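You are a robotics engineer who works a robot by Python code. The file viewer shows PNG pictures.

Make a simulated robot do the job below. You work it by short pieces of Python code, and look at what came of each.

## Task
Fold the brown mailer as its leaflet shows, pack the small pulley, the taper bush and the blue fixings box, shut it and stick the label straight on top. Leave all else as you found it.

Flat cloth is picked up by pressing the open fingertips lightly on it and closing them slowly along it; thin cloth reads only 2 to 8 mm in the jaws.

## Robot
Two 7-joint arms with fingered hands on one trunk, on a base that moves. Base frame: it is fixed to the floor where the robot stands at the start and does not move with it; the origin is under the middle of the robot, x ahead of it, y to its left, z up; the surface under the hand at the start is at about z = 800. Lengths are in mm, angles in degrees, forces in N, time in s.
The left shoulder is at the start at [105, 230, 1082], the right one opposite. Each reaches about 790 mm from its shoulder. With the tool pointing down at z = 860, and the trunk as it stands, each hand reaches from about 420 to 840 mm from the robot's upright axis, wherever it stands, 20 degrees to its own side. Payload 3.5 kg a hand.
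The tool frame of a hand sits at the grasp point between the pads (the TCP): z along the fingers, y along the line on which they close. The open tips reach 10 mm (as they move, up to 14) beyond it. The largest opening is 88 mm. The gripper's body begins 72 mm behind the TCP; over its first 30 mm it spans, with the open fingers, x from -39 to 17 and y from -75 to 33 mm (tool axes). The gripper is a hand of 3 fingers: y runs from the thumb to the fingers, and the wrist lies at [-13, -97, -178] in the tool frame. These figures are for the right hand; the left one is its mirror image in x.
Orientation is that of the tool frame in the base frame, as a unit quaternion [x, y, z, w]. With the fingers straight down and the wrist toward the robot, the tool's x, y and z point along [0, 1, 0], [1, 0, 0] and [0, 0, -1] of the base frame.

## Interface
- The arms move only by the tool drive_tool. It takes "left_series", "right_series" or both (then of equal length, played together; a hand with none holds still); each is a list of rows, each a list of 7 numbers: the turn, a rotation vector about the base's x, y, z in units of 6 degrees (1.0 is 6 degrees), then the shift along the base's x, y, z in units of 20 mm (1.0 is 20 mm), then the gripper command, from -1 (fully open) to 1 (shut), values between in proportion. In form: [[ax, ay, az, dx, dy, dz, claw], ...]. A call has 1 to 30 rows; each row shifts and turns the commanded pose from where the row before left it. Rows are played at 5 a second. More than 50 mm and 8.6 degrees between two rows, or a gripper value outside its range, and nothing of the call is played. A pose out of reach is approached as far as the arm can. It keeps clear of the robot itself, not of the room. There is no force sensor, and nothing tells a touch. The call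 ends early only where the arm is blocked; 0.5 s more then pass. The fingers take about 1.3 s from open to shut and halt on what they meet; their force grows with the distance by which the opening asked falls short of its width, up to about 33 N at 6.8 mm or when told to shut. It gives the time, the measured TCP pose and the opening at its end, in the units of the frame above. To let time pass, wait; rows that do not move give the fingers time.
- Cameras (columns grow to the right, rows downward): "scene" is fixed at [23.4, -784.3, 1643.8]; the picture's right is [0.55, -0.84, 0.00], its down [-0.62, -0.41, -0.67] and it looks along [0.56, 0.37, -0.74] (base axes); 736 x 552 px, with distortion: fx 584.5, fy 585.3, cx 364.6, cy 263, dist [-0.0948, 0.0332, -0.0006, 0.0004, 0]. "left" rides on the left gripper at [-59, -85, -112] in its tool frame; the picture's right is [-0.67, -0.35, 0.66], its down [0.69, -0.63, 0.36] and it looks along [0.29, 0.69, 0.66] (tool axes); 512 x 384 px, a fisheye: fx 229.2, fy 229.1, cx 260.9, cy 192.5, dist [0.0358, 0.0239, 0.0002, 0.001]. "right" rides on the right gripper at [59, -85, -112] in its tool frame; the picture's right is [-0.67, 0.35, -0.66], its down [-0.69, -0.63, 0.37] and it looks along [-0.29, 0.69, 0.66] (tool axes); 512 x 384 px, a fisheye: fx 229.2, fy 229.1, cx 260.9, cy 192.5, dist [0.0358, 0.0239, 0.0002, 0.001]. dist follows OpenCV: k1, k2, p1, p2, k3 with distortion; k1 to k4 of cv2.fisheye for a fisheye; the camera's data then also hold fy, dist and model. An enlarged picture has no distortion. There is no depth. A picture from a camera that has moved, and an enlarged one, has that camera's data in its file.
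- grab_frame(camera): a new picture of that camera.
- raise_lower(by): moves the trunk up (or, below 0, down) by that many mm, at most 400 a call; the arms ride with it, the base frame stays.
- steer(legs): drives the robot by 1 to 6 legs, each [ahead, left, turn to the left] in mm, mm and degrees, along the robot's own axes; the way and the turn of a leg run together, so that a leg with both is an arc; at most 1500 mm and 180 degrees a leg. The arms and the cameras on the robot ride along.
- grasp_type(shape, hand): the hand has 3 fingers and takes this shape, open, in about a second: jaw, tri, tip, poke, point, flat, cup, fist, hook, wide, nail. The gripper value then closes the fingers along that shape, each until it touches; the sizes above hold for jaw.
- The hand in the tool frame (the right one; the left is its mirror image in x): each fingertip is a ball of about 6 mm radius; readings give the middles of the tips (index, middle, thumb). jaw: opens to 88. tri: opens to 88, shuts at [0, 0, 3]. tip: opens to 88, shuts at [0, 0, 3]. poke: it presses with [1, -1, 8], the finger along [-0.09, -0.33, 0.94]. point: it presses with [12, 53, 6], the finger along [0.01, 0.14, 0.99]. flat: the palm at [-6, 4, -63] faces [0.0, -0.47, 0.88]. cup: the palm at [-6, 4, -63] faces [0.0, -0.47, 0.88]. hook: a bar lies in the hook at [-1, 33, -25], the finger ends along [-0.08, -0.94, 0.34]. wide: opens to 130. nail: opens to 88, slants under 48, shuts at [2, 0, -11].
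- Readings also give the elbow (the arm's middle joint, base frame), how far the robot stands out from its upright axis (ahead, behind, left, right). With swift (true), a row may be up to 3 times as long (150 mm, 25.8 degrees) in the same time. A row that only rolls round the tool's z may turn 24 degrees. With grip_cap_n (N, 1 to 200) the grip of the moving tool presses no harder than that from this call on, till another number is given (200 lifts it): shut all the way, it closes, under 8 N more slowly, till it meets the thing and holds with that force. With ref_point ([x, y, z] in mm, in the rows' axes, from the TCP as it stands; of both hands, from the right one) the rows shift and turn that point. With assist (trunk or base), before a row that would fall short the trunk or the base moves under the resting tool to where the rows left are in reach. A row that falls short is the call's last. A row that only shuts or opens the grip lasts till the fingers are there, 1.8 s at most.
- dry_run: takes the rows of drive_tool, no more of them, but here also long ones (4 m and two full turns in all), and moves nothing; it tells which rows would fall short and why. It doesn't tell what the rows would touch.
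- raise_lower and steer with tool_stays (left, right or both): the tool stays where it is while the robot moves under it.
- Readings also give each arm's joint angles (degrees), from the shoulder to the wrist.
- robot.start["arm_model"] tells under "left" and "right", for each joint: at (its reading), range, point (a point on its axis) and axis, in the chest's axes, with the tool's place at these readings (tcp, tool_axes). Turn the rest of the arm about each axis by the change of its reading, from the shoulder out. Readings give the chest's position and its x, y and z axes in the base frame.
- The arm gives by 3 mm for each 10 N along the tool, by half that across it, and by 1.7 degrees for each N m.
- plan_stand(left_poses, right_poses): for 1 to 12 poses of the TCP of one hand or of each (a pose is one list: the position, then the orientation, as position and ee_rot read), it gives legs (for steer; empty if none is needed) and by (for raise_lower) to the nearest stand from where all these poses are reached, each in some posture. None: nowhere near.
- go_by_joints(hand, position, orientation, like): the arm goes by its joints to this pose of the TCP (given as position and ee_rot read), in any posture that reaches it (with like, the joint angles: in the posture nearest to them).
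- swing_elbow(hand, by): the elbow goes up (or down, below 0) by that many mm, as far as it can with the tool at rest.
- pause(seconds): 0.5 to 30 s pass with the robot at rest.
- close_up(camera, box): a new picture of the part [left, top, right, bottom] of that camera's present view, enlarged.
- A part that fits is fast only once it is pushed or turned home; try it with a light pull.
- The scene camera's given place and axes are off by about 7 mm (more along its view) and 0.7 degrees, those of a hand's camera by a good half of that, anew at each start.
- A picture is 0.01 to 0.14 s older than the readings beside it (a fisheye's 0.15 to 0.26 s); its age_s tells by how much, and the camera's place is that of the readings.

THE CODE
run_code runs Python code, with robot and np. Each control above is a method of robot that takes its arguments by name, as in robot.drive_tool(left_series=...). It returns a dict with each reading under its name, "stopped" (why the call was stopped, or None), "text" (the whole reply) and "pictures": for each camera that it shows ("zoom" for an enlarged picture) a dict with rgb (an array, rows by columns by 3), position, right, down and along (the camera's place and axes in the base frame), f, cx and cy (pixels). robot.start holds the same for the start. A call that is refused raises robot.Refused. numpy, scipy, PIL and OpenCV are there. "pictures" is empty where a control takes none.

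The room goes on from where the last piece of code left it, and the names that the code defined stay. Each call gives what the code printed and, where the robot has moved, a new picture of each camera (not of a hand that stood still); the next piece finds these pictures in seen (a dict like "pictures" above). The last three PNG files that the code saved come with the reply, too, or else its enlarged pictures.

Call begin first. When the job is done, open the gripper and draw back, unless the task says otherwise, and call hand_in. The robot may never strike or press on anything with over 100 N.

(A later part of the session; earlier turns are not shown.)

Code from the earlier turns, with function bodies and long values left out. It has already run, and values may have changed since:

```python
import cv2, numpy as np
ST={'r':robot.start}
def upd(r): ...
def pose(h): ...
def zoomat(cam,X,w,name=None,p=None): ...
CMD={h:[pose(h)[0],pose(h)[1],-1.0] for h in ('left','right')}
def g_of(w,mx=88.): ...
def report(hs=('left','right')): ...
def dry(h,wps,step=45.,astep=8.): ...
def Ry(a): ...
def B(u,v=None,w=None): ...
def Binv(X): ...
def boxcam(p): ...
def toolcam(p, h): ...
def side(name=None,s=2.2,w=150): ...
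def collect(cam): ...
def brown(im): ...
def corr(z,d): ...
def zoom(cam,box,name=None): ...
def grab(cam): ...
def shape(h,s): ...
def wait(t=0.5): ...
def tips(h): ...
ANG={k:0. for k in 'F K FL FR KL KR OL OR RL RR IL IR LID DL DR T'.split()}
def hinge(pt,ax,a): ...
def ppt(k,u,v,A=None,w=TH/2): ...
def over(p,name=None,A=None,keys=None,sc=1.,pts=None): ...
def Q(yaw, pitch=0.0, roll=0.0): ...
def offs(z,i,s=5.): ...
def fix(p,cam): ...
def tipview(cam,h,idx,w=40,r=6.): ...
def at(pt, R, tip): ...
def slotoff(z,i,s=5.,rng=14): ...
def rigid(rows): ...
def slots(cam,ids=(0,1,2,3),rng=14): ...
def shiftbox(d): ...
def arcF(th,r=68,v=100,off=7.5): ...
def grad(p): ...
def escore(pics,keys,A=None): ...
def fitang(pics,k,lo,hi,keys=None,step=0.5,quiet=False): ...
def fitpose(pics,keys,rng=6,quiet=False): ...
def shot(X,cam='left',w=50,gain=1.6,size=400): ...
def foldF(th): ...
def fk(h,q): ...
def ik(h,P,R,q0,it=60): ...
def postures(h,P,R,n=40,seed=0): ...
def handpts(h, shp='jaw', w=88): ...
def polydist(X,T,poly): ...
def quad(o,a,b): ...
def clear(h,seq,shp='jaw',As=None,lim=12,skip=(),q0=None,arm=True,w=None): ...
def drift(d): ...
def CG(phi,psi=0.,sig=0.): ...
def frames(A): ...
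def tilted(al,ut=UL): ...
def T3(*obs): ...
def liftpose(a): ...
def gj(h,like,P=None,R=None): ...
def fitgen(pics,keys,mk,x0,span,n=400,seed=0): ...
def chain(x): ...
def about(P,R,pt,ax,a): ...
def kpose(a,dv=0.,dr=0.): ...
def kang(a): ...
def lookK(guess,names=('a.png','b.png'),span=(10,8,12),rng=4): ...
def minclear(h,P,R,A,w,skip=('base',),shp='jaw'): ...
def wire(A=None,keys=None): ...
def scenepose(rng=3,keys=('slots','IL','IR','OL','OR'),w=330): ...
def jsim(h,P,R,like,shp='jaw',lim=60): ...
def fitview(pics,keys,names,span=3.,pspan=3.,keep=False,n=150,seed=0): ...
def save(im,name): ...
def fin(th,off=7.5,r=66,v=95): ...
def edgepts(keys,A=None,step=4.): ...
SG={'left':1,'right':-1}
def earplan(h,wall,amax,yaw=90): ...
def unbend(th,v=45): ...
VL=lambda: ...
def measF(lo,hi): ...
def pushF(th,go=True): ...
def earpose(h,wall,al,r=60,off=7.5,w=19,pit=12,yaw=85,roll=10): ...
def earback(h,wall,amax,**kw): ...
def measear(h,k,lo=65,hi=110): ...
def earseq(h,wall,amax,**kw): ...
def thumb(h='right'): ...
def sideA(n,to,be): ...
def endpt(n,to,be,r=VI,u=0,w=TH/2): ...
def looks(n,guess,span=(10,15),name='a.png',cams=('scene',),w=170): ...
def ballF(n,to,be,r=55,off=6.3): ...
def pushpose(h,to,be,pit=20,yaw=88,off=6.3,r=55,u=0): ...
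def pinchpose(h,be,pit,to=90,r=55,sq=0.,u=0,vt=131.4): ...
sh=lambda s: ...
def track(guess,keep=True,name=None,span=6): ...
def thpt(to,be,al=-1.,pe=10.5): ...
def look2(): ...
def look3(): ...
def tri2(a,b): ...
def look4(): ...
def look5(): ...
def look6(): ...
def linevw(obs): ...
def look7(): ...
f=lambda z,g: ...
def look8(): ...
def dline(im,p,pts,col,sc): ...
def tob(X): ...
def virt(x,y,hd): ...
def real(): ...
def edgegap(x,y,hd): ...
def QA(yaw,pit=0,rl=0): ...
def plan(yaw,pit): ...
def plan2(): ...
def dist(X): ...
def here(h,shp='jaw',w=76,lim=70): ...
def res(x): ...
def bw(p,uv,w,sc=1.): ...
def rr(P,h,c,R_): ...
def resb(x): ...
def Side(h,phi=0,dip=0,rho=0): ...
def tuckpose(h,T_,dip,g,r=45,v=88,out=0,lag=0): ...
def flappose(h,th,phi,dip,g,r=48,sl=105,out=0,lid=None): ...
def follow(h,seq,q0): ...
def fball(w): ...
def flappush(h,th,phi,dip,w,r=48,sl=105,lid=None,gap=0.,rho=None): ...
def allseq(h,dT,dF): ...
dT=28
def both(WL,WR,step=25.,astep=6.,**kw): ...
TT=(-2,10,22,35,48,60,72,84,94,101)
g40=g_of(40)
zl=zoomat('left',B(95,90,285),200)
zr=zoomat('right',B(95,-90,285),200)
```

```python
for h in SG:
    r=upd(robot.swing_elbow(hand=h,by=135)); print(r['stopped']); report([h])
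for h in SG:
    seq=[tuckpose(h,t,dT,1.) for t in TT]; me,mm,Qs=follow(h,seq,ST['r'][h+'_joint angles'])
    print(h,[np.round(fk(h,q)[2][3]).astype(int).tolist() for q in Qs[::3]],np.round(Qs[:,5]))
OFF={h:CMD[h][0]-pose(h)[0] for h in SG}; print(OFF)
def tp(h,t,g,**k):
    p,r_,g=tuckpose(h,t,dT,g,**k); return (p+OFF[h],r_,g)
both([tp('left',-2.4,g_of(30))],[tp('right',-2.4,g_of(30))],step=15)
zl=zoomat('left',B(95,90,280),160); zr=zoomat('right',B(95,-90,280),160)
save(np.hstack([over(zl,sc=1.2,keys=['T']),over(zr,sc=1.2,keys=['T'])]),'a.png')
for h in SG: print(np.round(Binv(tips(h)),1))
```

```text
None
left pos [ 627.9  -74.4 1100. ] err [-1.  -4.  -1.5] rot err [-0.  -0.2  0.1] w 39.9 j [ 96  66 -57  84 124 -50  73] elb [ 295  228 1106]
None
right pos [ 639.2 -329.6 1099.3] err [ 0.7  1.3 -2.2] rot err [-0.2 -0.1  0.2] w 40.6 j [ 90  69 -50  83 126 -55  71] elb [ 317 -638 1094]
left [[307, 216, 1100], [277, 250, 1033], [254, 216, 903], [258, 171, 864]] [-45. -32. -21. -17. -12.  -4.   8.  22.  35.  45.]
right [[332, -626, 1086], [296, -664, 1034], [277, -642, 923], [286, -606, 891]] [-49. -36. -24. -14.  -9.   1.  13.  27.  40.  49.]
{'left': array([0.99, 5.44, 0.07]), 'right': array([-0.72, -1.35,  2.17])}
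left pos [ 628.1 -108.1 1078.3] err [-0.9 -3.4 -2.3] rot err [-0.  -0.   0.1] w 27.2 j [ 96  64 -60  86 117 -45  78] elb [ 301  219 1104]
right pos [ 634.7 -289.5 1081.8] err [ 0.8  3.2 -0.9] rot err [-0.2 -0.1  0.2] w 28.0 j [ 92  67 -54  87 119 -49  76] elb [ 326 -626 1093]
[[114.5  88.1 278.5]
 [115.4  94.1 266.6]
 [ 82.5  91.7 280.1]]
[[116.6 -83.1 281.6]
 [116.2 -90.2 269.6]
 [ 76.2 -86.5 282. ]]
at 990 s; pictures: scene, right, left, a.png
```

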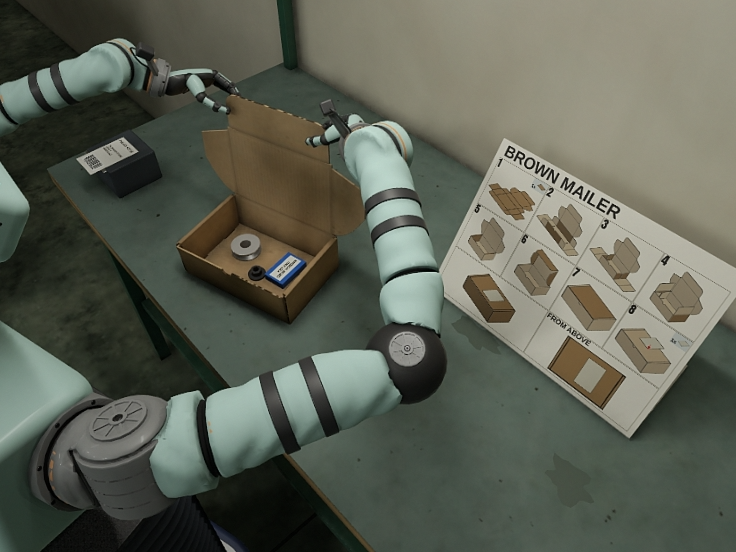

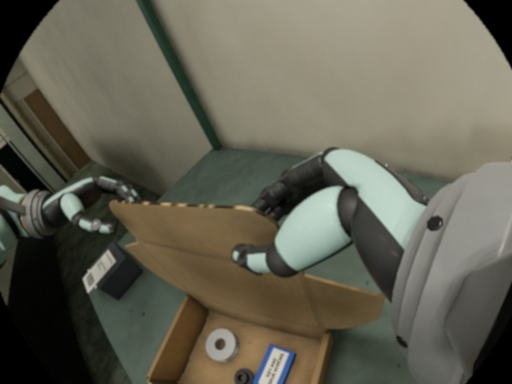

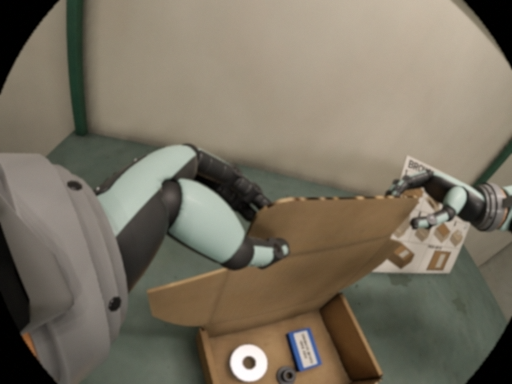

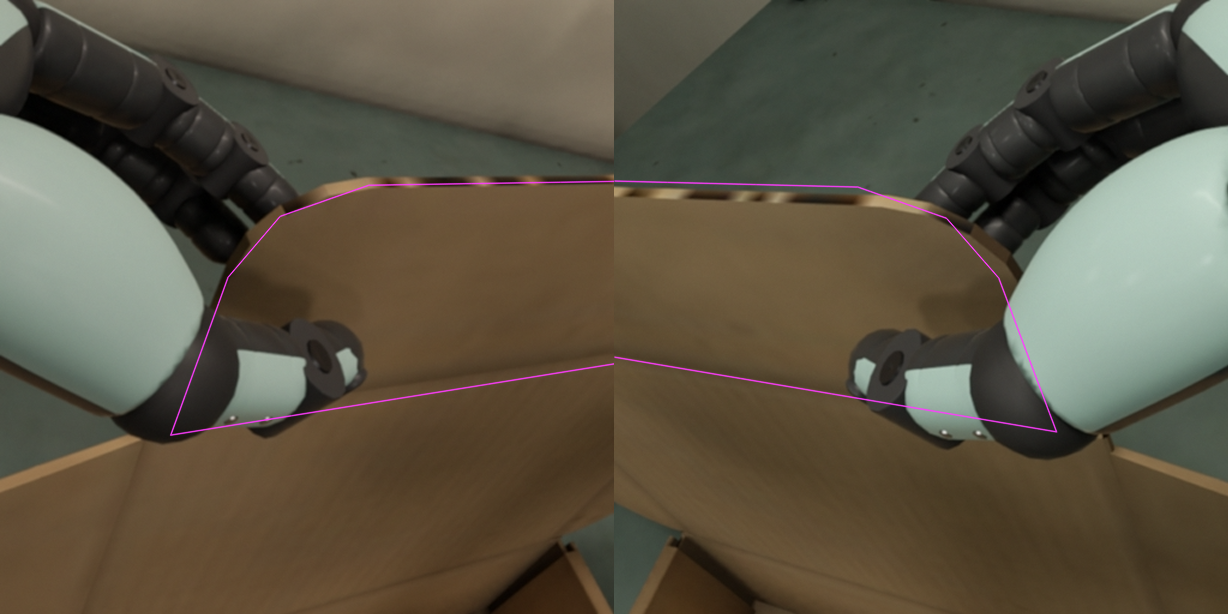

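```python
OFF['left']=np.array([0.5,1.0,2.0]); OFF['right']=np.array([-0.7,-2.5,1.])
both([tp('left',-2.4,g_of(12))],[tp('right',-2.4,g_of(12))],grip_cap_n=14)
both([tp('left',-2.4,1.)],[tp('right',-2.4,1.)]); 
def lookT(guess,names=('LID','T'),keys=('LID','T','DL','DR','F','OL','RL'),span=6,pspan=3,name='a.png',keep=False):
    ANG0=dict(ANG); ANG.update(guess); pz=zoomat('scene',B(20,0,140),260)
    A,ims=fitview([pz],list(keys),list(names),span=span,pspan=pspan,keep=keep)
    if not keep: ANG.clear(); ANG.update(ANG0)
    save(ims[0],name); return A
ts=(10,22,35,48)
both([tp('left',t,1.) for t in ts],[tp('right',t,1.) for t in ts],step=12,astep=5)
A=lookT({'T':48})
```

```text
left pos [ 627.7 -110.8 1081.9] err [-0.8 -1.6 -0.6] rot err [-0.  -0.   0.1] w 16.2 j [ 97  63 -60  86 116 -45  79] elb [ 302  216 1105]
right pos [ 633.4 -291.4 1080.4] err [-0.6  2.4 -1.1] rot err [-0.2 -0.1  0.2] w 15.5 j [ 92  67 -54  87 120 -49  76] elb [ 328 -630 1091]
left pos [ 627.7 -111.2 1081.9] err [-0.8 -2.  -0.6] rot err [ 0.  -0.2  0.1] w 0.1 j [ 97  63 -60  86 116 -45  79] elb [ 302  216 1105]
right pos [ 633.5 -291.3 1080.5] err [-0.5  2.5 -1. ] rot err [-0.2 -0.1  0.2] w 3.7 j [ 92  67 -54  87 119 -49  76] elb [ 328 -630 1091]
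left pos [ 588.8 -111.4 1069.5] err [-2.3 -0.9 -0.2] rot err [-0.1 -0.1  0.2] w 0.1 j [ 64  59 -35 107  38 -13  84] elb [262 240 984]
right pos [ 594.2 -294.1 1070.9] err [-2.4  1.1  2.2] rot err [ 0.3 -0.5 -0. ] w 2.4 j [ 60  64 -32 108  50  -9  72] elb [ 283 -662  986]
view fit: shift [-2.7  1.   0.2] turn -0.17 {'LID': 0.0, 'T': 48.6} score 372
at 996 s; pictures: scene, right, left, a.png
```

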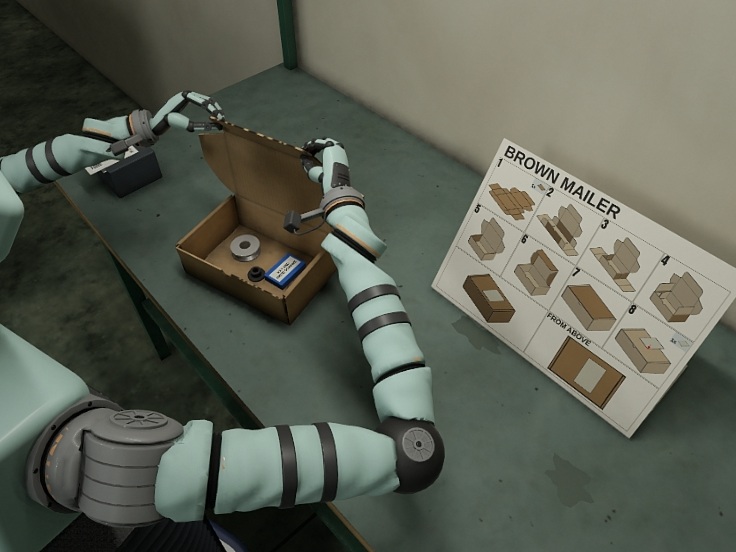

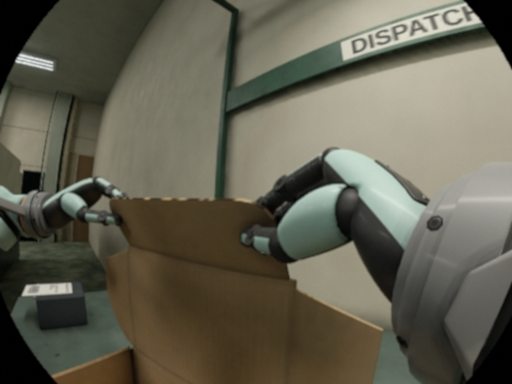

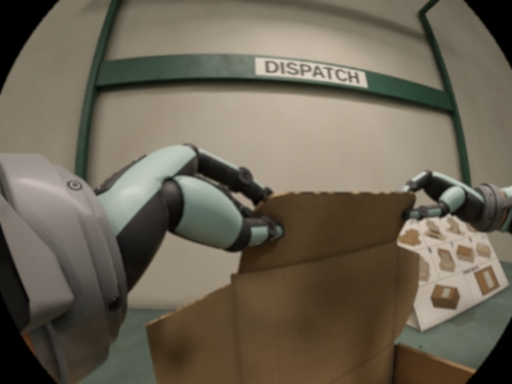

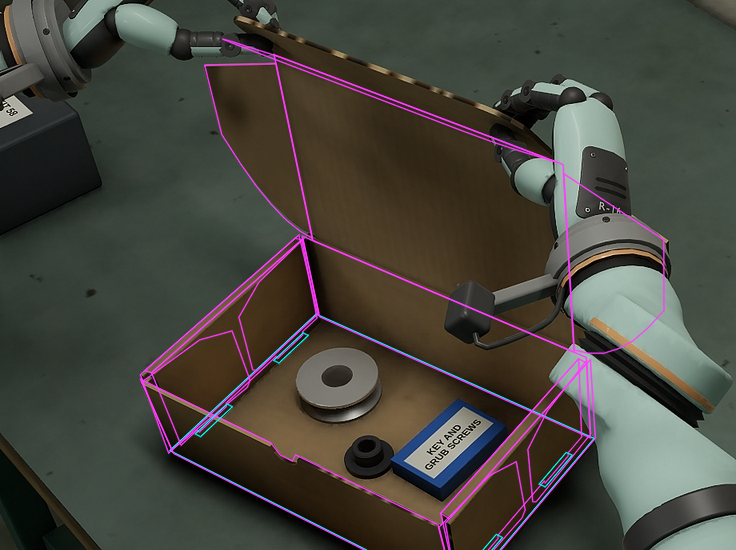

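```python
def fitT(guess,names=('LID','T'),keys=('LID','T','DL','DR'),span=10,cams=('left','right'),keep=False,pspan=2,name='a.png'):
    ANG0=dict(ANG); ANG.update(guess); pics=[grab(c) if c!='scene' else zoomat('scene',B(20,0,140),260) for c in cams]
    A,ims=fitview(pics,list(keys),list(names),span=span,pspan=pspan,keep=keep)
    if not keep: ANG.clear(); ANG.update(ANG0)
    hh=min(i.shape[0] for i in ims); save(np.hstack([i[:hh] for i in ims]),name); return A
A=fitT({'T':38,'LID':0},name='b.png')
ts=(60,72)
both([tp('left',t,1.) for t in ts],[tp('right',t,1.) for t in ts],step=12,astep=4)
A=fitT({'T':62,'LID':0},cams=('left','right','scene'))
for h in SG: print(np.round(Binv(tips(h)),1))
```

```text
view fit: shift [ 0.8 -1.7 -1.1] turn -0.1 {'LID': 2.5, 'T': 34.2} score 430
left pos [ 578.9 -113.8 1052.1] err [-1.4 -2.9 -1.6] rot err [ 0.   0.1 -0.1] w 0.1 j [ 53  48 -28 103  17   8  64] elb [248 216 912]
right pos [ 584.9 -293.2 1054.4] err [-0.9  2.4  1.7] rot err [ 0.3 -0.1  0.2] w 3.3 j [ 51  55 -28 104  31  13  53] elb [ 274 -644  928]
view fit: shift [-1.2 -1.3  0.9] turn 0.13 {'LID': -2.3, 'T': 68.7} score 637
[[ 47.4  84.  258.5]
 [ 58.2  90.6 253.1]
 [ 47.   88.  246.7]]
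[[ 48.9 -88.4 258.8]
 [ 57.4 -92.1 254.8]
 [ 46.9 -90.9 248.1]]
at 997 s; pictures: scene, right, left, b.png
```

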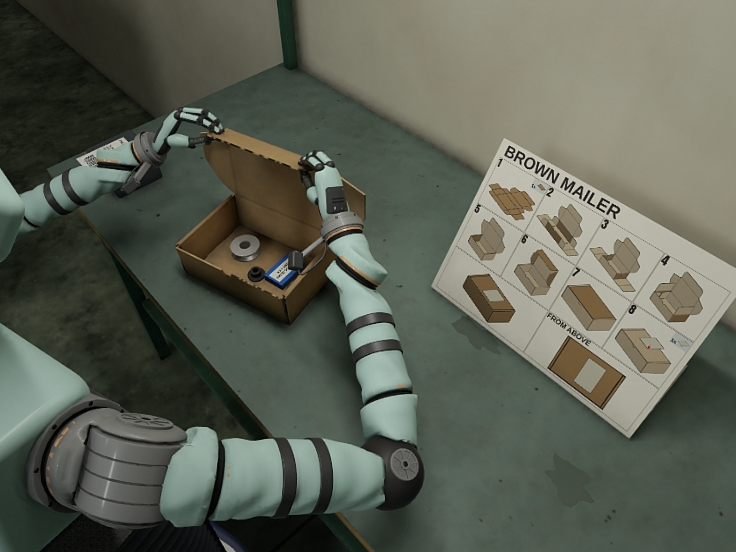

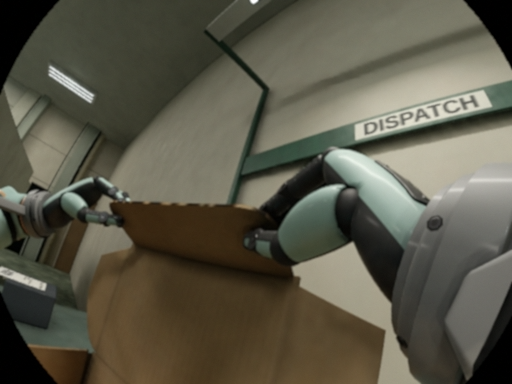

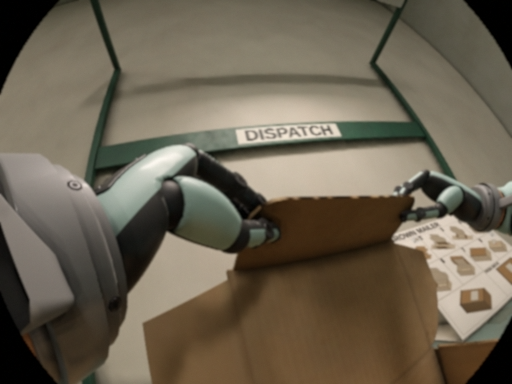

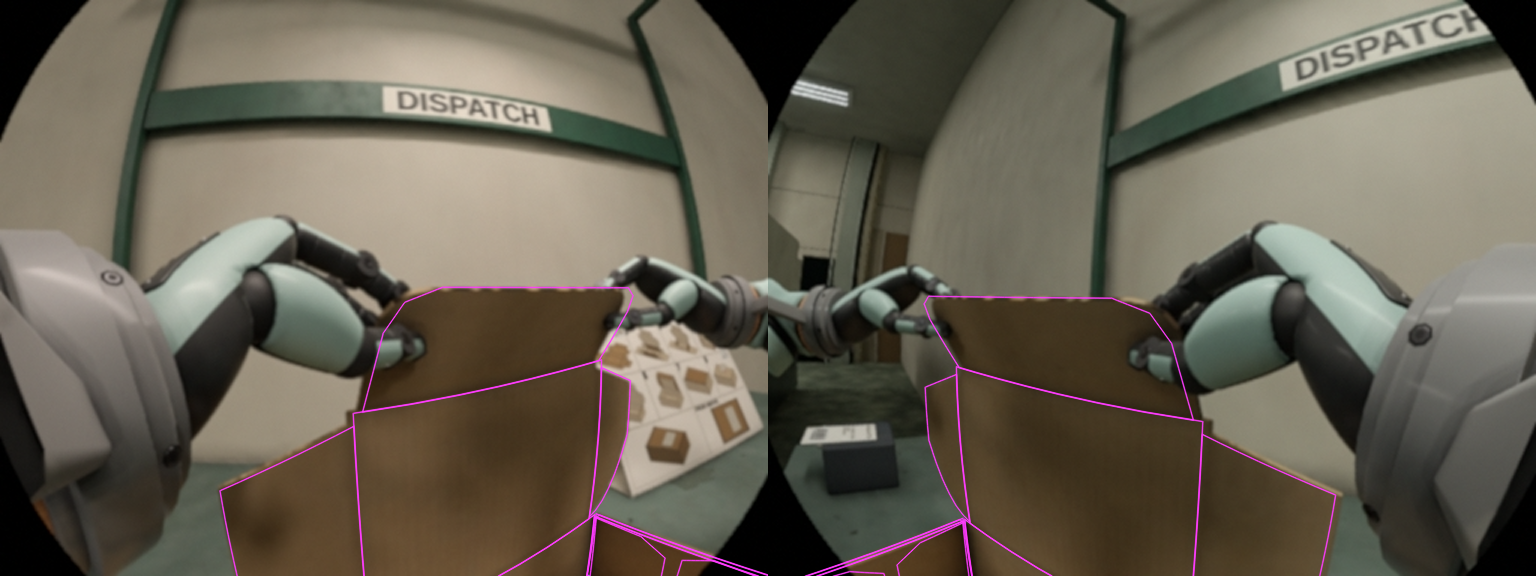

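```python
ts=(80,88)
both([tp('left',t,1.) for t in ts],[tp('right',t,1.) for t in ts],step=12,astep=4)
if min(ST['r'][h+'_elbow'][2] for h in SG)>870:
    ts=(94,100)
    both([tp('left',t,1.) for t in ts],[tp('right',t,1.) for t in ts],step=12,astep=4)
A=fitT({'T':97,'LID':-2},cams=('left','right','scene'),name='c.png'); pz=zoomat('scene',B(20,0,140),260); save(over(pz,A=A),'b.png')
for h in SG: print(np.round(Binv(tips(h)),1))
```

```text
left pos [ 573.7 -114.1 1039.2] err [-3.5 -3.1 -2. ] rot err [-0.2 -0.2 -0.2] w 0.1 j [ 50  41 -25  96   3  28  52] elb [248 196 881]
right pos [ 581.5 -292.2 1039.5] err [-1.2  3.5 -0.7] rot err [ 0.3 -0.4  0.1] w 3.8 j [ 50  51 -29  97  17  33  40] elb [ 272 -629  906]
left pos [ 575.1 -114.7 1027.9] err [-2.1 -3.7 -3.6] rot err [ 0.   0.2 -0.1] w 0.1 j [ 51  38 -25  89  -6  43  40] elb [254 177 871]
right pos [ 580.9 -292.8 1029.2] err [-1.8  2.9 -1.3] rot err [0.2 0.1 0.2] w 3.4 j [ 50  47 -30  90   7  48  31] elb [ 282 -611  896]
view fit: shift [-0.3 -2.   0.1] turn 0.33 {'LID': -2.7, 'T': 99.5} score 697
[[ 40.9  83.4 232.9]
 [ 53.5  89.9 233.1]
 [ 46.1  85.9 222. ]]
[[ 41.6 -88.2 233.9]
 [ 51.9 -91.6 234.5]
 [ 45.8 -90.8 223.3]]
at 1000 s; pictures: scene, right, left, b.png
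```

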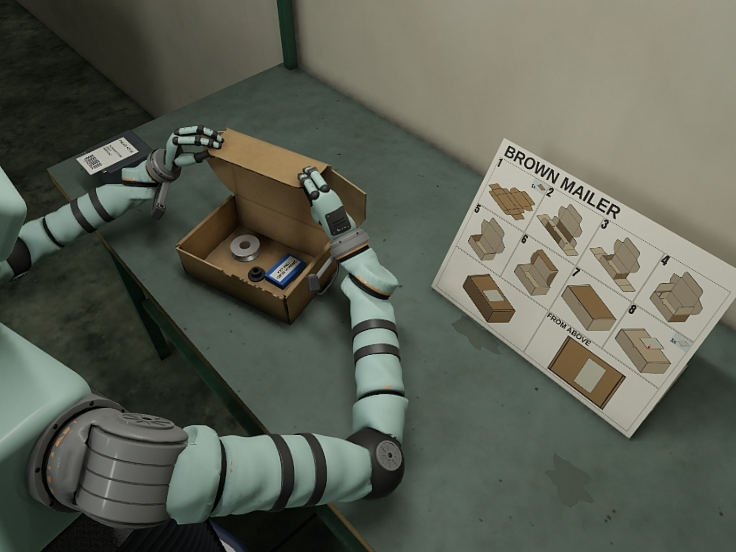

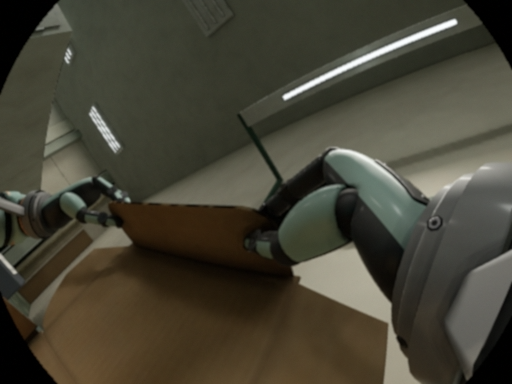

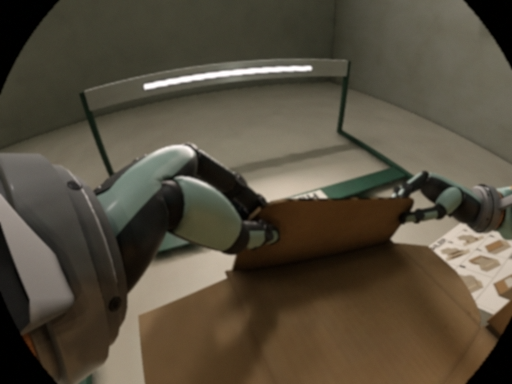

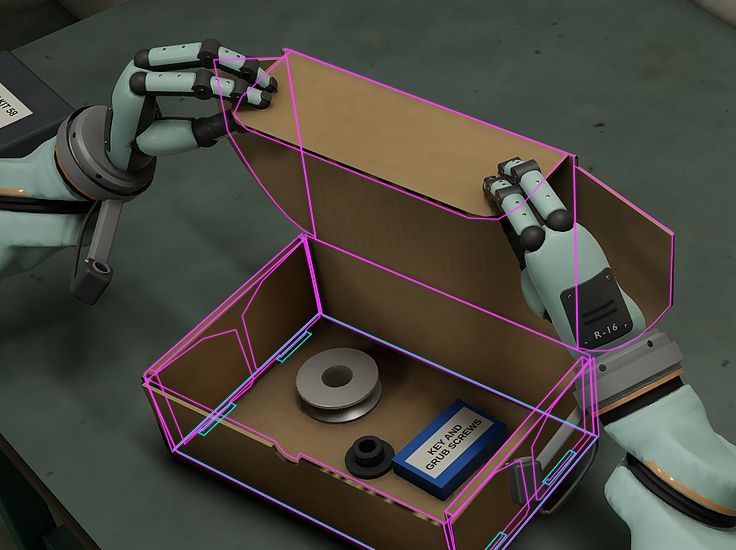

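```python
ts=(88,78,70)
both([tp('left',t,1.) for t in ts],[tp('right',t,1.) for t in ts],step=12,astep=5)
both([tp('left',70,g_of(16))],[tp('right',70,g_of(16))]); both([tp('left',68,g_of(34))],[tp('right',68,g_of(34))])
both([tp('left',68,g_of(40),out=50),tp('left',60,g_of(40),out=95)],[tp('right',68,g_of(40),out=50),tp('right',60,g_of(40),out=95)],step=18)
A=fitT({'T':68,'LID':-2},cams=('left','right','scene'),name='c.png'); pz=zoomat('scene',B(20,0,140),260); save(over(pz,A=A),'b.png')
```

```text
left pos [ 580.4 -113.  1052.4] err [-0.6 -2.1 -2.8] rot err [-0.4  0.2 -0. ] w 0.1 j [ 53  48 -27 104  17   6  68] elb [249 217 909]
right pos [ 586.1 -294.1 1053.2] err [-0.3  1.5 -1. ] rot err [ 0.1  0.1 -0.1] w 3.0 j [ 51  56 -27 105  32  10  54] elb [ 274 -647  928]
left pos [ 580.1 -112.5 1053.8] err [-0.9 -1.6 -1.4] rot err [-0.4  0.2 -0. ] w 17.7 j [ 53  48 -27 104  17   6  68] elb [249 217 909]
right pos [ 587.9 -294.3 1053.2] err [ 1.5  1.3 -1. ] rot err [ 0.1  0.1 -0.1] w 16.1 j [ 51  56 -27 105  32  10  54] elb [ 272 -647  931]
left pos [ 580.  -112.2 1055.1] err [-1.6 -1.3 -1.6] rot err [-0.2  0.  -0. ] w 34.4 j [ 54  49 -28 105  18   4  70] elb [254 220 914]
right pos [ 585.7 -293.7 1055.2] err [-1.4  1.9 -0.5] rot err [ 0.2  0.  -0.2] w 32.5 j [ 51  56 -27 106  34   8  56] elb [ 270 -645  934]
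left pos [ 545.2  -29.8 1085.2] err [ 0.4 -1.5 -2.1] rot err [-0.  -0.1  0.3] w 39.7 j [ 48  70 -23 113  29   5  80] elb [193 290 981]
right pos [ 556.  -377.9 1085.7] err [-0.5  2.7 -0.6] rot err [ 0.2  0.1 -0.2] w 38.6 j [ 44  78 -22 112  43  12  67] elb [ 215 -715 1008]
view fit: shift [-0.4  1.  -0.5] turn 0.38 {'LID': -4.1, 'T': 62.1} score 709
at 1006 s; pictures: scene, right, left, b.png
```

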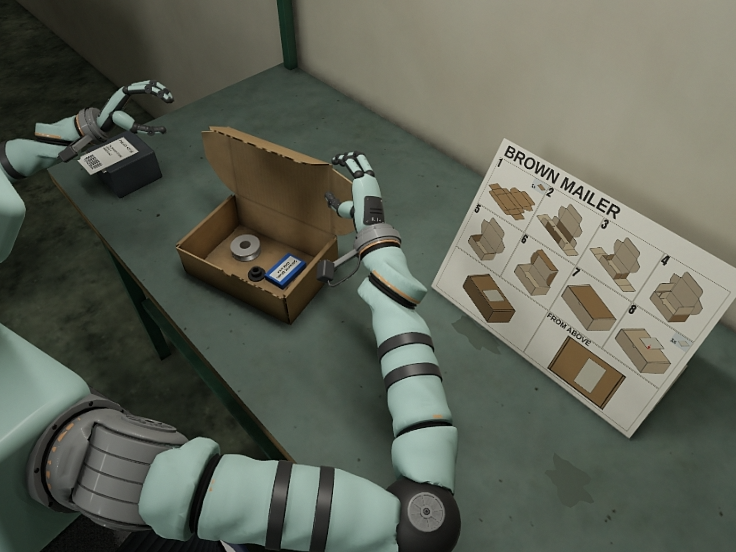

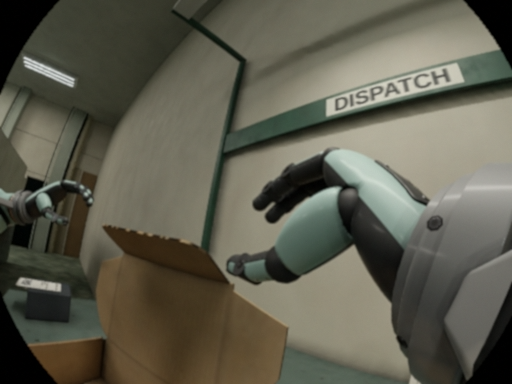

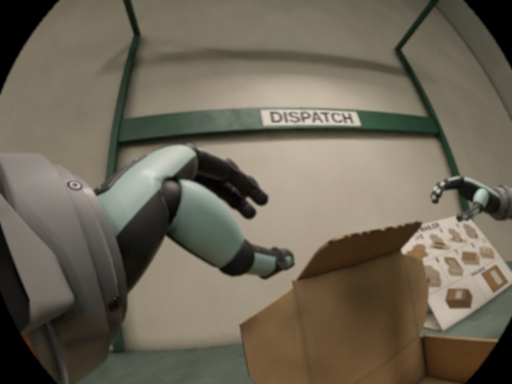

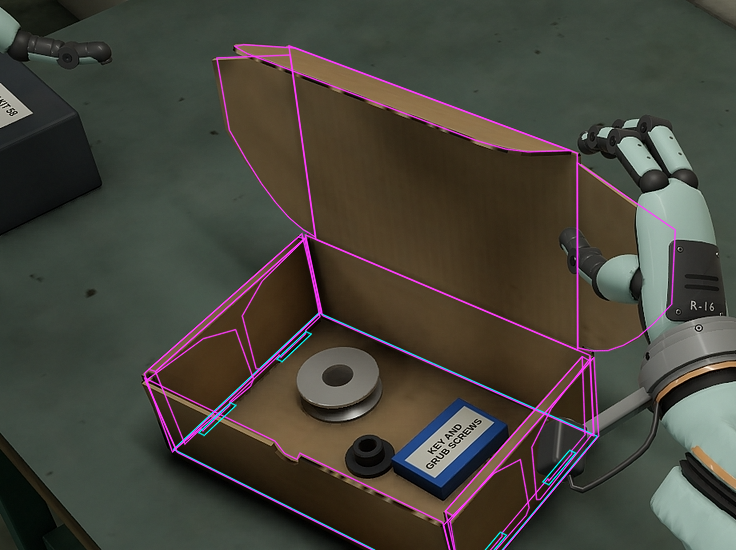

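```python
ANG['T']=62; ANG['LID']=-3.5
def flapseq(h,dF):
    th0=ANG['DL' if h=='left' else 'DR']
    ths=[th0,12,24,36,48,60]; S=[(t,flappose(h,t,0.66*max(t,0),dF,1.)) for t in ths]
    S+=[(t,flappush(h,t,40,dF,w)) for t,w in ((70,14),(85,28),(100,40),(116,48))]
    return S
for dF in (15,28):
  for h in SG:
    k='DL' if h=='left' else 'DR'
    app=[(tuckpose(h,30,dT,0,out=140)[0],tuckpose(h,30,dT,0)[1],g40),flappose(h,0,0,dF,g40,out=75)]
    S=flapseq(h,dF); seq=app+[s_[1] for s_ in S]
    me,mm,Qs=follow(h,seq,ST['r'][h+'_joint angles']); print(dF,h,round(me,1),round(mm),np.round(Qs[[1,4,7,-1]]).astype(int).tolist(),[np.round(fk(h,q)[2][3]).astype(int).tolist() for q in Qs[[1,4,7,-1]]])
    clear(h,seq,lim=22,As=[ANG,ANG]+[{**ANG,k:s_[0]} for s_ in S],skip=(k,),w=30)
    print(dry(h,seq)[:160].split('\n')[0])
```

```text
15 left 0.4 1 [[112, 77, -116, 82, 23, 39, 143], [76, 76, -63, 108, 45, -18, 138], [64, 62, -44, 124, 36, -75, 170], [63, 46, -41, 127, 37, -94, 171]] [[253, 254, 1151], [239, 280, 1059], [260, 252, 984], [287, 196, 933]]
left 12 rows; ik err 0.4 q [ 63  46 -41 127  37 -94 171] | 
every row is in reach
15 right 0.4 1 [[102, 82, -102, 80, 8, 42, 152], [82, 83, -73, 108, 31, -9, 151], [61, 70, -43, 126, 36, -69, 171], [59, 54, -38, 130, 38, -89, 171]] [[278, -670, 1130], [263, -688, 1091], [276, -674, 1004], [303, -624, 947]]
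right 12 rows; ik err 0.4 q [ 59  54 -38 130  38 -89 171] | 
every row is in reach
28 left 0.4 1 [[128, 73, -129, 82, 12, 36, 154], [121, 76, -114, 107, 32, -12, 161], [86, 69, -64, 122, 53, -77, 171], [74, 50, -45, 125, 57, -103, 171]] [[254, 232, 1196], [251, 244, 1179], [276, 250, 1074], [310, 196, 985]]
left 12 rows; ik err 0.4 q [  74   50  -45  125   57 -103  171] | 
every row is in reach
28 right 0.5 1 [[116, 81, -112, 81, -8, 39, 165], [125, 80, -121, 107, 18, -6, 171], [89, 78, -69, 124, 51, -69, 171], [73, 59, -46, 128, 57, -97, 171]] [[277, -658, 1166], [273, -651, 1188], [289, -667, 1099], [326, -624, 1008]]
right 12 rows; ik err 0.5 q [ 73  59 -46 128  57 -97 171] | 
every row is in reach
at 1006 s; pictures: scene
```

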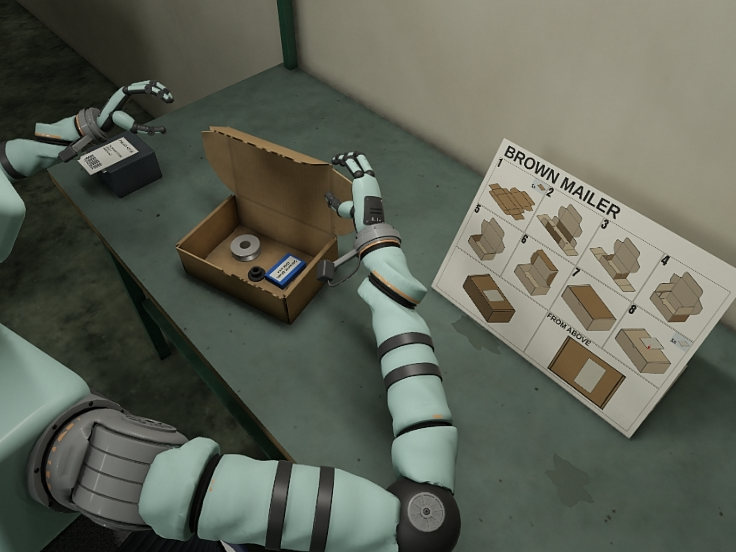

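```python
dF=22
WW={h:[tuckpose(h,45,dT,g40,out=115),tuckpose(h,20,dT,g40,out=125),tuckpose(h,0,dT,g40,out=135),flappose(h,0,0,dF,g40,out=80)] for h in SG}
for h in SG: clear(h,WW[h],lim=40,w=40,skip=())
both(WW['left'],WW['right'],step=25,astep=6)
for h in SG:
    S=flapseq(h,dF); seq=[s_[1] for s_ in S]
    me,mm,Qs=follow(h,seq,ST['r'][h+'_joint angles']); print(h,round(me,1),round(mm),np.round(Qs[[0,3,5,-1]]).astype(int).tolist(),[np.round(fk(h,q)[2][3]).astype(int).tolist() for q in Qs[[0,3,5,-1]]])
```

```text
left 4 rows; ik err 0.4 q [ 125   74 -131   81   24   40  143] | 
right 4 rows; ik err 0.3 q [ 110   82 -108   80   -1   41  159] | 
left pos [ 615.6   34.1 1014. ] err [-1.8 -0.8 -1.5] rot err [ 0.2 -0.1 -0. ] w 39.7 j [ 125   76 -128   83   20   38  146] elb [ 251  242 1184]
right pos [ 633.5 -436.5 1013.3] err [-1.2  0.2 -2.2] rot err [-0.2  0.1 -0.5] w 38.6 j [ 119   81 -120   82    9   40  153] elb [ 271 -659 1167]
left 0.5 1 [[118, 71, -119, 89, 31, 24, 142], [92, 79, -78, 116, 39, -35, 160], [75, 66, -53, 124, 46, -77, 171], [69, 48, -42, 127, 48, -100, 171]] [[277, 228, 1165], [245, 273, 1103], [271, 254, 1029], [302, 197, 958]]
right 0.4 1 [[113, 76, -114, 88, 18, 27, 150], [99, 85, -89, 116, 32, -27, 165], [74, 75, -54, 126, 45, -70, 171], [66, 57, -41, 130, 49, -95, 171]] [[301, -643, 1153], [265, -681, 1128], [286, -674, 1050], [319, -624, 975]]
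at 1011 s; pictures: scene, right, left
```

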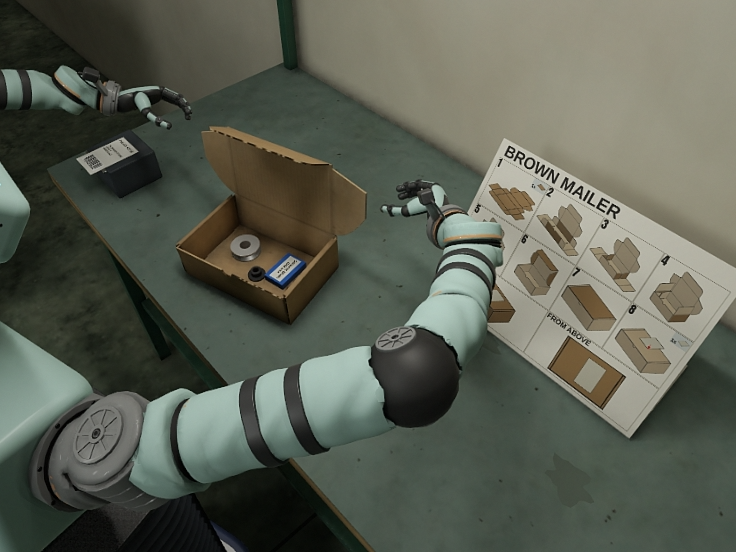

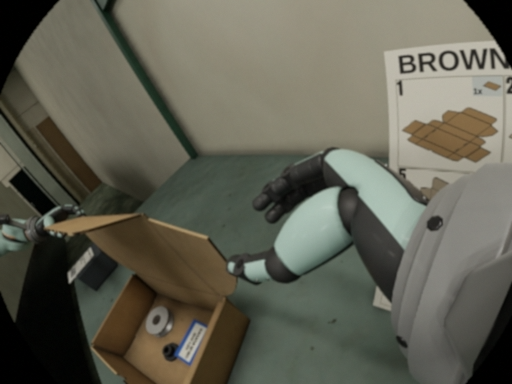

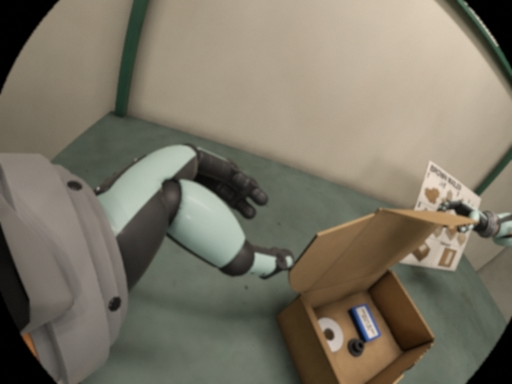

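```python
for h in SG:
    r=upd(robot.swing_elbow(hand=h,by=1005-ST['r'][h+'_elbow'][2])); print(r['stopped']); report([h])
def chk(h,seq,idx):
    me,mm,Qs=follow(h,seq,ST['r'][h+'_joint angles']); print(h,round(me,1),round(mm),np.round(Qs[idx]).astype(int).tolist(),[np.round(fk(h,q)[2][3]).astype(int).tolist() for q in Qs[idx]],'min elbow z',round(min(fk(h,q)[2][3][2] for q in Qs)))
for h in SG:
    S=flapseq(h,dF); seq=[s_[1] for s_ in S]+[flappush(h,80,40,dF,48),flappush(h,80,15,30,0,gap=25)]+[flappush(h,102,15,30,0,lid=l,r=42,sl=110) for l in (-3,15,30,45,55)]
    chk(h,seq,[0,3,5,9,12,-1])
A=fitT({'T':62},names=('LID','DL','DR'),span=3,cams=('left','right'),name='c.png')
```

```text
None
left pos [ 616.1   35.1 1016.9] err [-1.3  0.2  1.4] rot err [ 0.1 -0.2 -0.1] w 39.7 j [106  81 -97  85 -11  35 171] elb [ 243  272 1137]
None
right pos [ 633.3 -435.9 1014.2] err [-1.4  0.8 -1.3] rot err [ 0.  -0.2 -0.4] w 38.6 j [107  86 -98  84 -13  39 170] elb [ 266 -678 1127]
left 0.5 1 [[110, 75, -102, 91, -1, 20, 171], [110, 81, -97, 117, 32, -31, 171], [78, 68, -52, 125, 50, -79, 171], [71, 48, -40, 128, 52, -103, 171], [81, 71, -52, 114, 71, -50, 126], [64, 74, -50, 132, 47, -51, 143]] [[270, 248, 1126], [246, 265, 1132], [275, 256, 1023], [310, 193, 945], [270, 261, 1043], [230, 286, 1000]] min elbow z 945
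right 0.5 1 [[106, 79, -99, 90, -5, 25, 171], [113, 86, -102, 117, 29, -25, 171], [77, 76, -53, 127, 48, -71, 171], [68, 57, -38, 131, 53, -98, 171], [80, 78, -53, 115, 74, -44, 121], [61, 82, -50, 132, 46, -43, 142]] [[296, -658, 1120], [265, -676, 1140], [289, -675, 1045], [326, -622, 964], [287, -677, 1059], [246, -704, 1025]] min elbow z 964
view fit: shift [ 0.5  3.9 -0.1] turn -0.58 {'LID': -2.4, 'DL': 2.3, 'DR': -4.8} score 485
at 1013 s; pictures: scene, c.png
```

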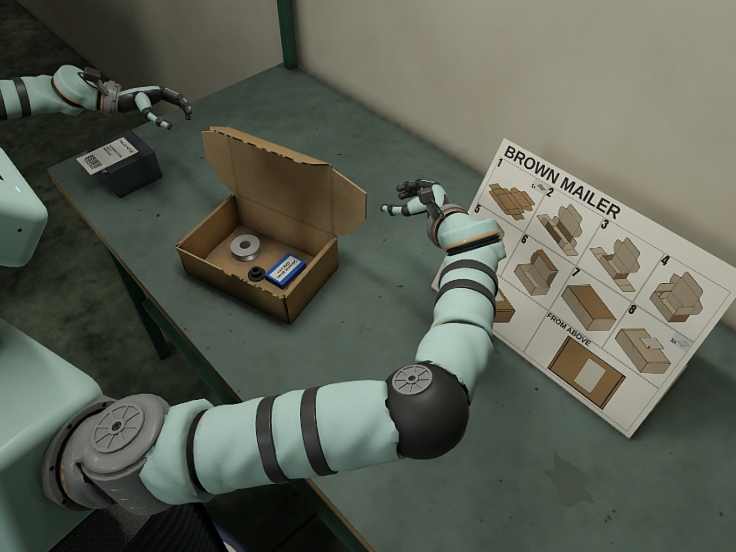

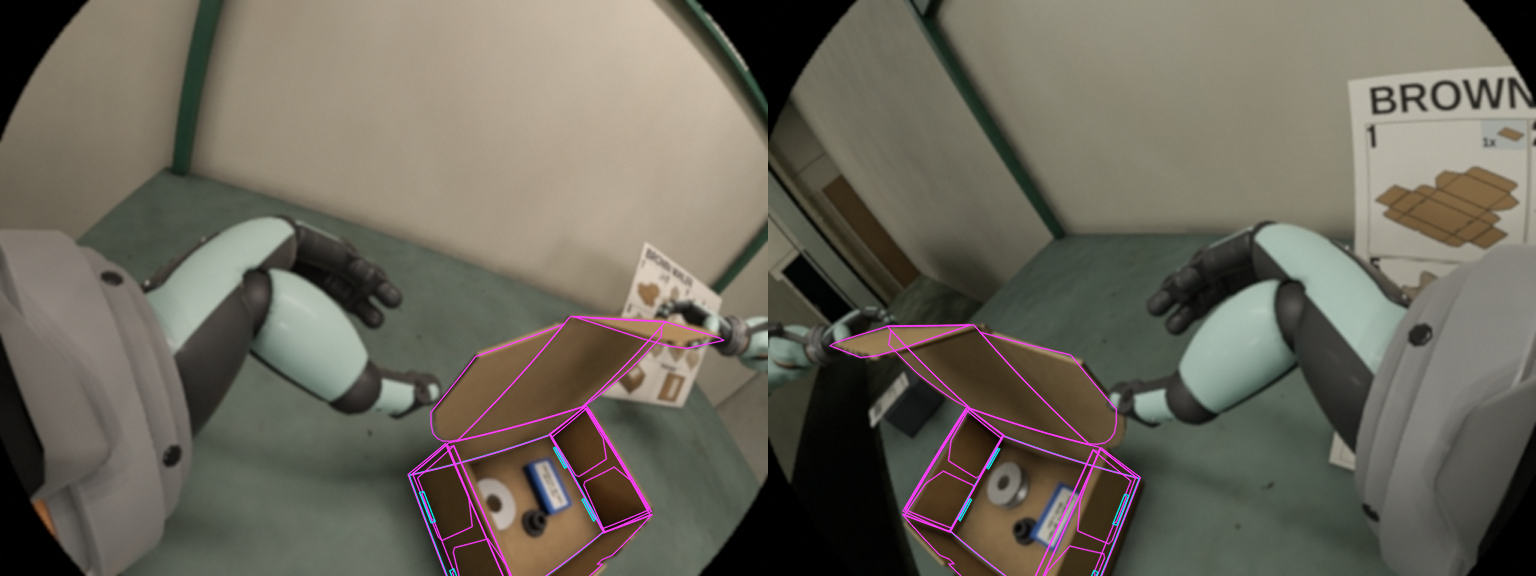

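```python
safe={h:(flappose(h,0,0,dF,g40,out=80)[0]+[-70,SG[h]*20,60],flappose(h,0,0,dF,g40)[1],g40) for h in SG}
both([safe['left']],[safe['right']])
likes={'left':[70,50,-20,100,105,-65,75],'right':[66,55,-12,100,112,-70,70]}
QJ={}
for h in SG:
    QJ[h]=jsim(h,safe[h][0],safe[h][1],likes[h],lim=90); print(np.round(fk(h,QJ[h])[2][3]))
    S=flapseq(h,dF); seq=[flappose(h,0,0,dF,g40,out=80)]+[s_[1] for s_ in S]+[flappush(h,80,40,dF,48),flappush(h,80,15,30,0,gap=25)]+[flappush(h,102,15,30,0,lid=l,r=42,sl=110) for l in (-3,15,30,45,55)]
    me,mm,Qs=follow(h,seq,QJ[h]); idx=[1,4,6,10,13,-1]; print(h,round(me,1),round(mm),np.round(Qs[idx]).astype(int).tolist(),[np.round(fk(h,q)[2][3]).astype(int).tolist() for q in Qs[idx]])
```

```text
left pos [ 548.4   53.5 1077. ] err [ 1.  -1.4  1.5] rot err [0.1 0.1 0. ] w 39.8 j [ 134   94 -122   98  -10   36  174] elb [ 165  283 1184]
right pos [ 568.5 -455.5 1073.9] err [ 3.8  1.2 -1.6] rot err [-0.1 -0.1  0. ] w 38.6 j [ 130   98 -118   96  -14   40  174] elb [ 201 -701 1170]
to [ 53  69  -5  96 126 -70  73] 0.3 tcp range [ 19. 214. 275.] [123. 258. 358.]
left 25 rows; ik err 0 q [ 134   94 -122   98  -10   36  174] | middletip/DL 89.5@23
[214. 289. 987.]
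left 0.2 11 [[60, 51, -18, 88, 106, -59, 69], [55, 55, -22, 114, 62, -63, 124], [57, 48, -26, 123, 48, -91, 151], [62, 38, -31, 127, 47, -105, 161], [64, 56, -28, 112, 73, -67, 117], [45, 57, -28, 129, 56, -64, 125]] [[272, 224, 938], [248, 244, 933], [270, 213, 916], [296, 166, 904], [275, 235, 964], [212, 259, 911]]
to [ 49  69   2  94 129 -74  71] 0.1 tcp range [  21. -253.  275.] [ 135. -208.  371.]
right 25 rows; ik err 0 q [ 130   98 -118   96  -14   40  174] | middletip/DR 86.3@23
[ 245. -693.  983.]
right 0.3 13 [[57, 52, -13, 87, 110, -63, 66], [49, 59, -16, 114, 66, -61, 118], [52, 52, -20, 125, 51, -87, 148], [57, 44, -26, 129, 49, -102, 159], [59, 60, -23, 113, 77, -65, 112], [38, 61, -20, 130, 60, -60, 119]] [[299, -628, 934], [267, -659, 933], [285, -631, 916], [311, -588, 904], [293, -650, 964], [225, -678, 915]]
at 1015 s; pictures: scene, right, left
```

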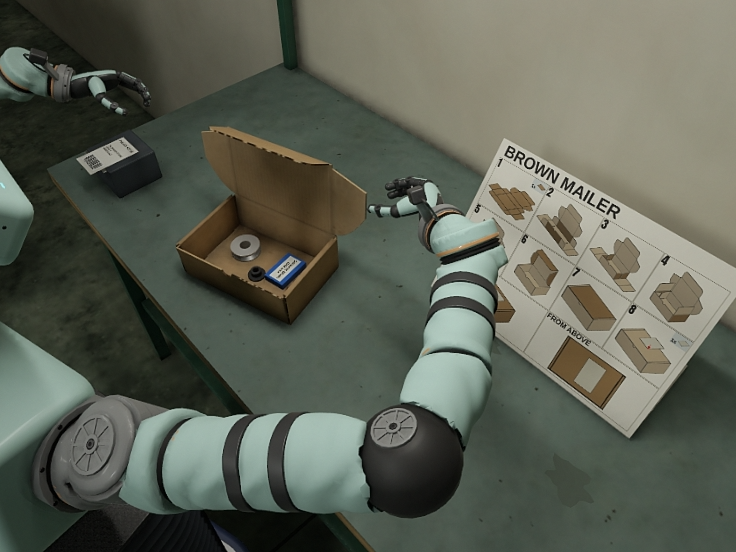

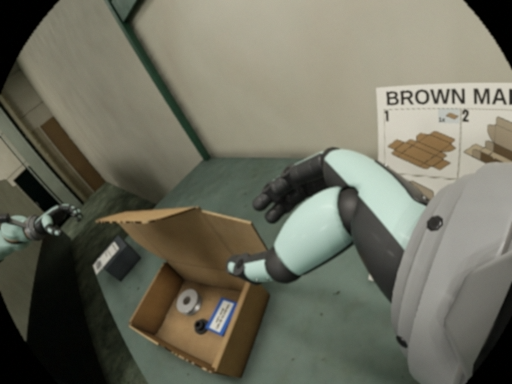

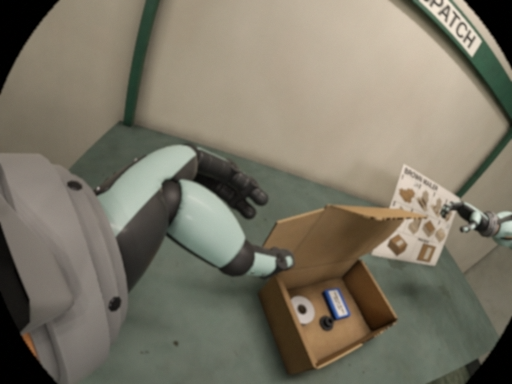

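```python
for h in SG: gj(h,QJ[h])
both([flappose('left',0,0,dF,g40,out=80),flappose('left',0,0,dF,g40,out=40)],[flappose('right',-3,0,dF,g40,out=80),flappose('right',-3,0,dF,g40,out=40)],step=22)
A=fitT({'T':62},names=('LID','DL','DR'),keys=('LID','T','DL','DR','OL','RL','OR','RR','base'),span=3,cams=('left','right'),name='c.png')
zl=zoomat('left',B(88,160,185),200); zr=zoomat('right',B(88,-160,185),200)
save(np.hstack([over(zl,sc=1.4,keys=['T','LID','DL']),over(zr,sc=1.4,keys=['T','LID','DR'])]),'a.png')
```

```text
None
left pos [ 545.3   55.3 1078.2] err [-2.1  0.4  2.7] rot err [ 0.1  0.2 -0.1] w 39.8 j [ 74  92 -46  98 153 -44  46] elb [ 174  308 1098]
None
right pos [ 564.1 -456.5 1076.6] err [-0.6  0.2  1.1] rot err [-0.   0.1  0.2] w 38.7 j [ 69  96 -42  96 159 -47  42] elb [ 207 -716 1101]
left pos [ 618.3   -1.6 1001.4] err [0.8 0.6 0.8] rot err [ 0.1  0.2 -0.1] w 39.8 j [ 74  72 -50  86 137 -39  46] elb [ 250  269 1043]
right pos [ 634.4 -396.9  998.9] err [-0.3  2.7 -1.5] rot err [-0.   0.2  0.1] w 38.7 j [ 68  73 -42  85 138 -44  45] elb [ 280 -676 1033]
view fit: shift [ 2.2 -2.5 -2.9] turn 0.17 {'LID': -4.1, 'DL': 2.3, 'DR': -2.3} score 1199
at 1024 s; pictures: scene, right, left, c.png, a.png
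```

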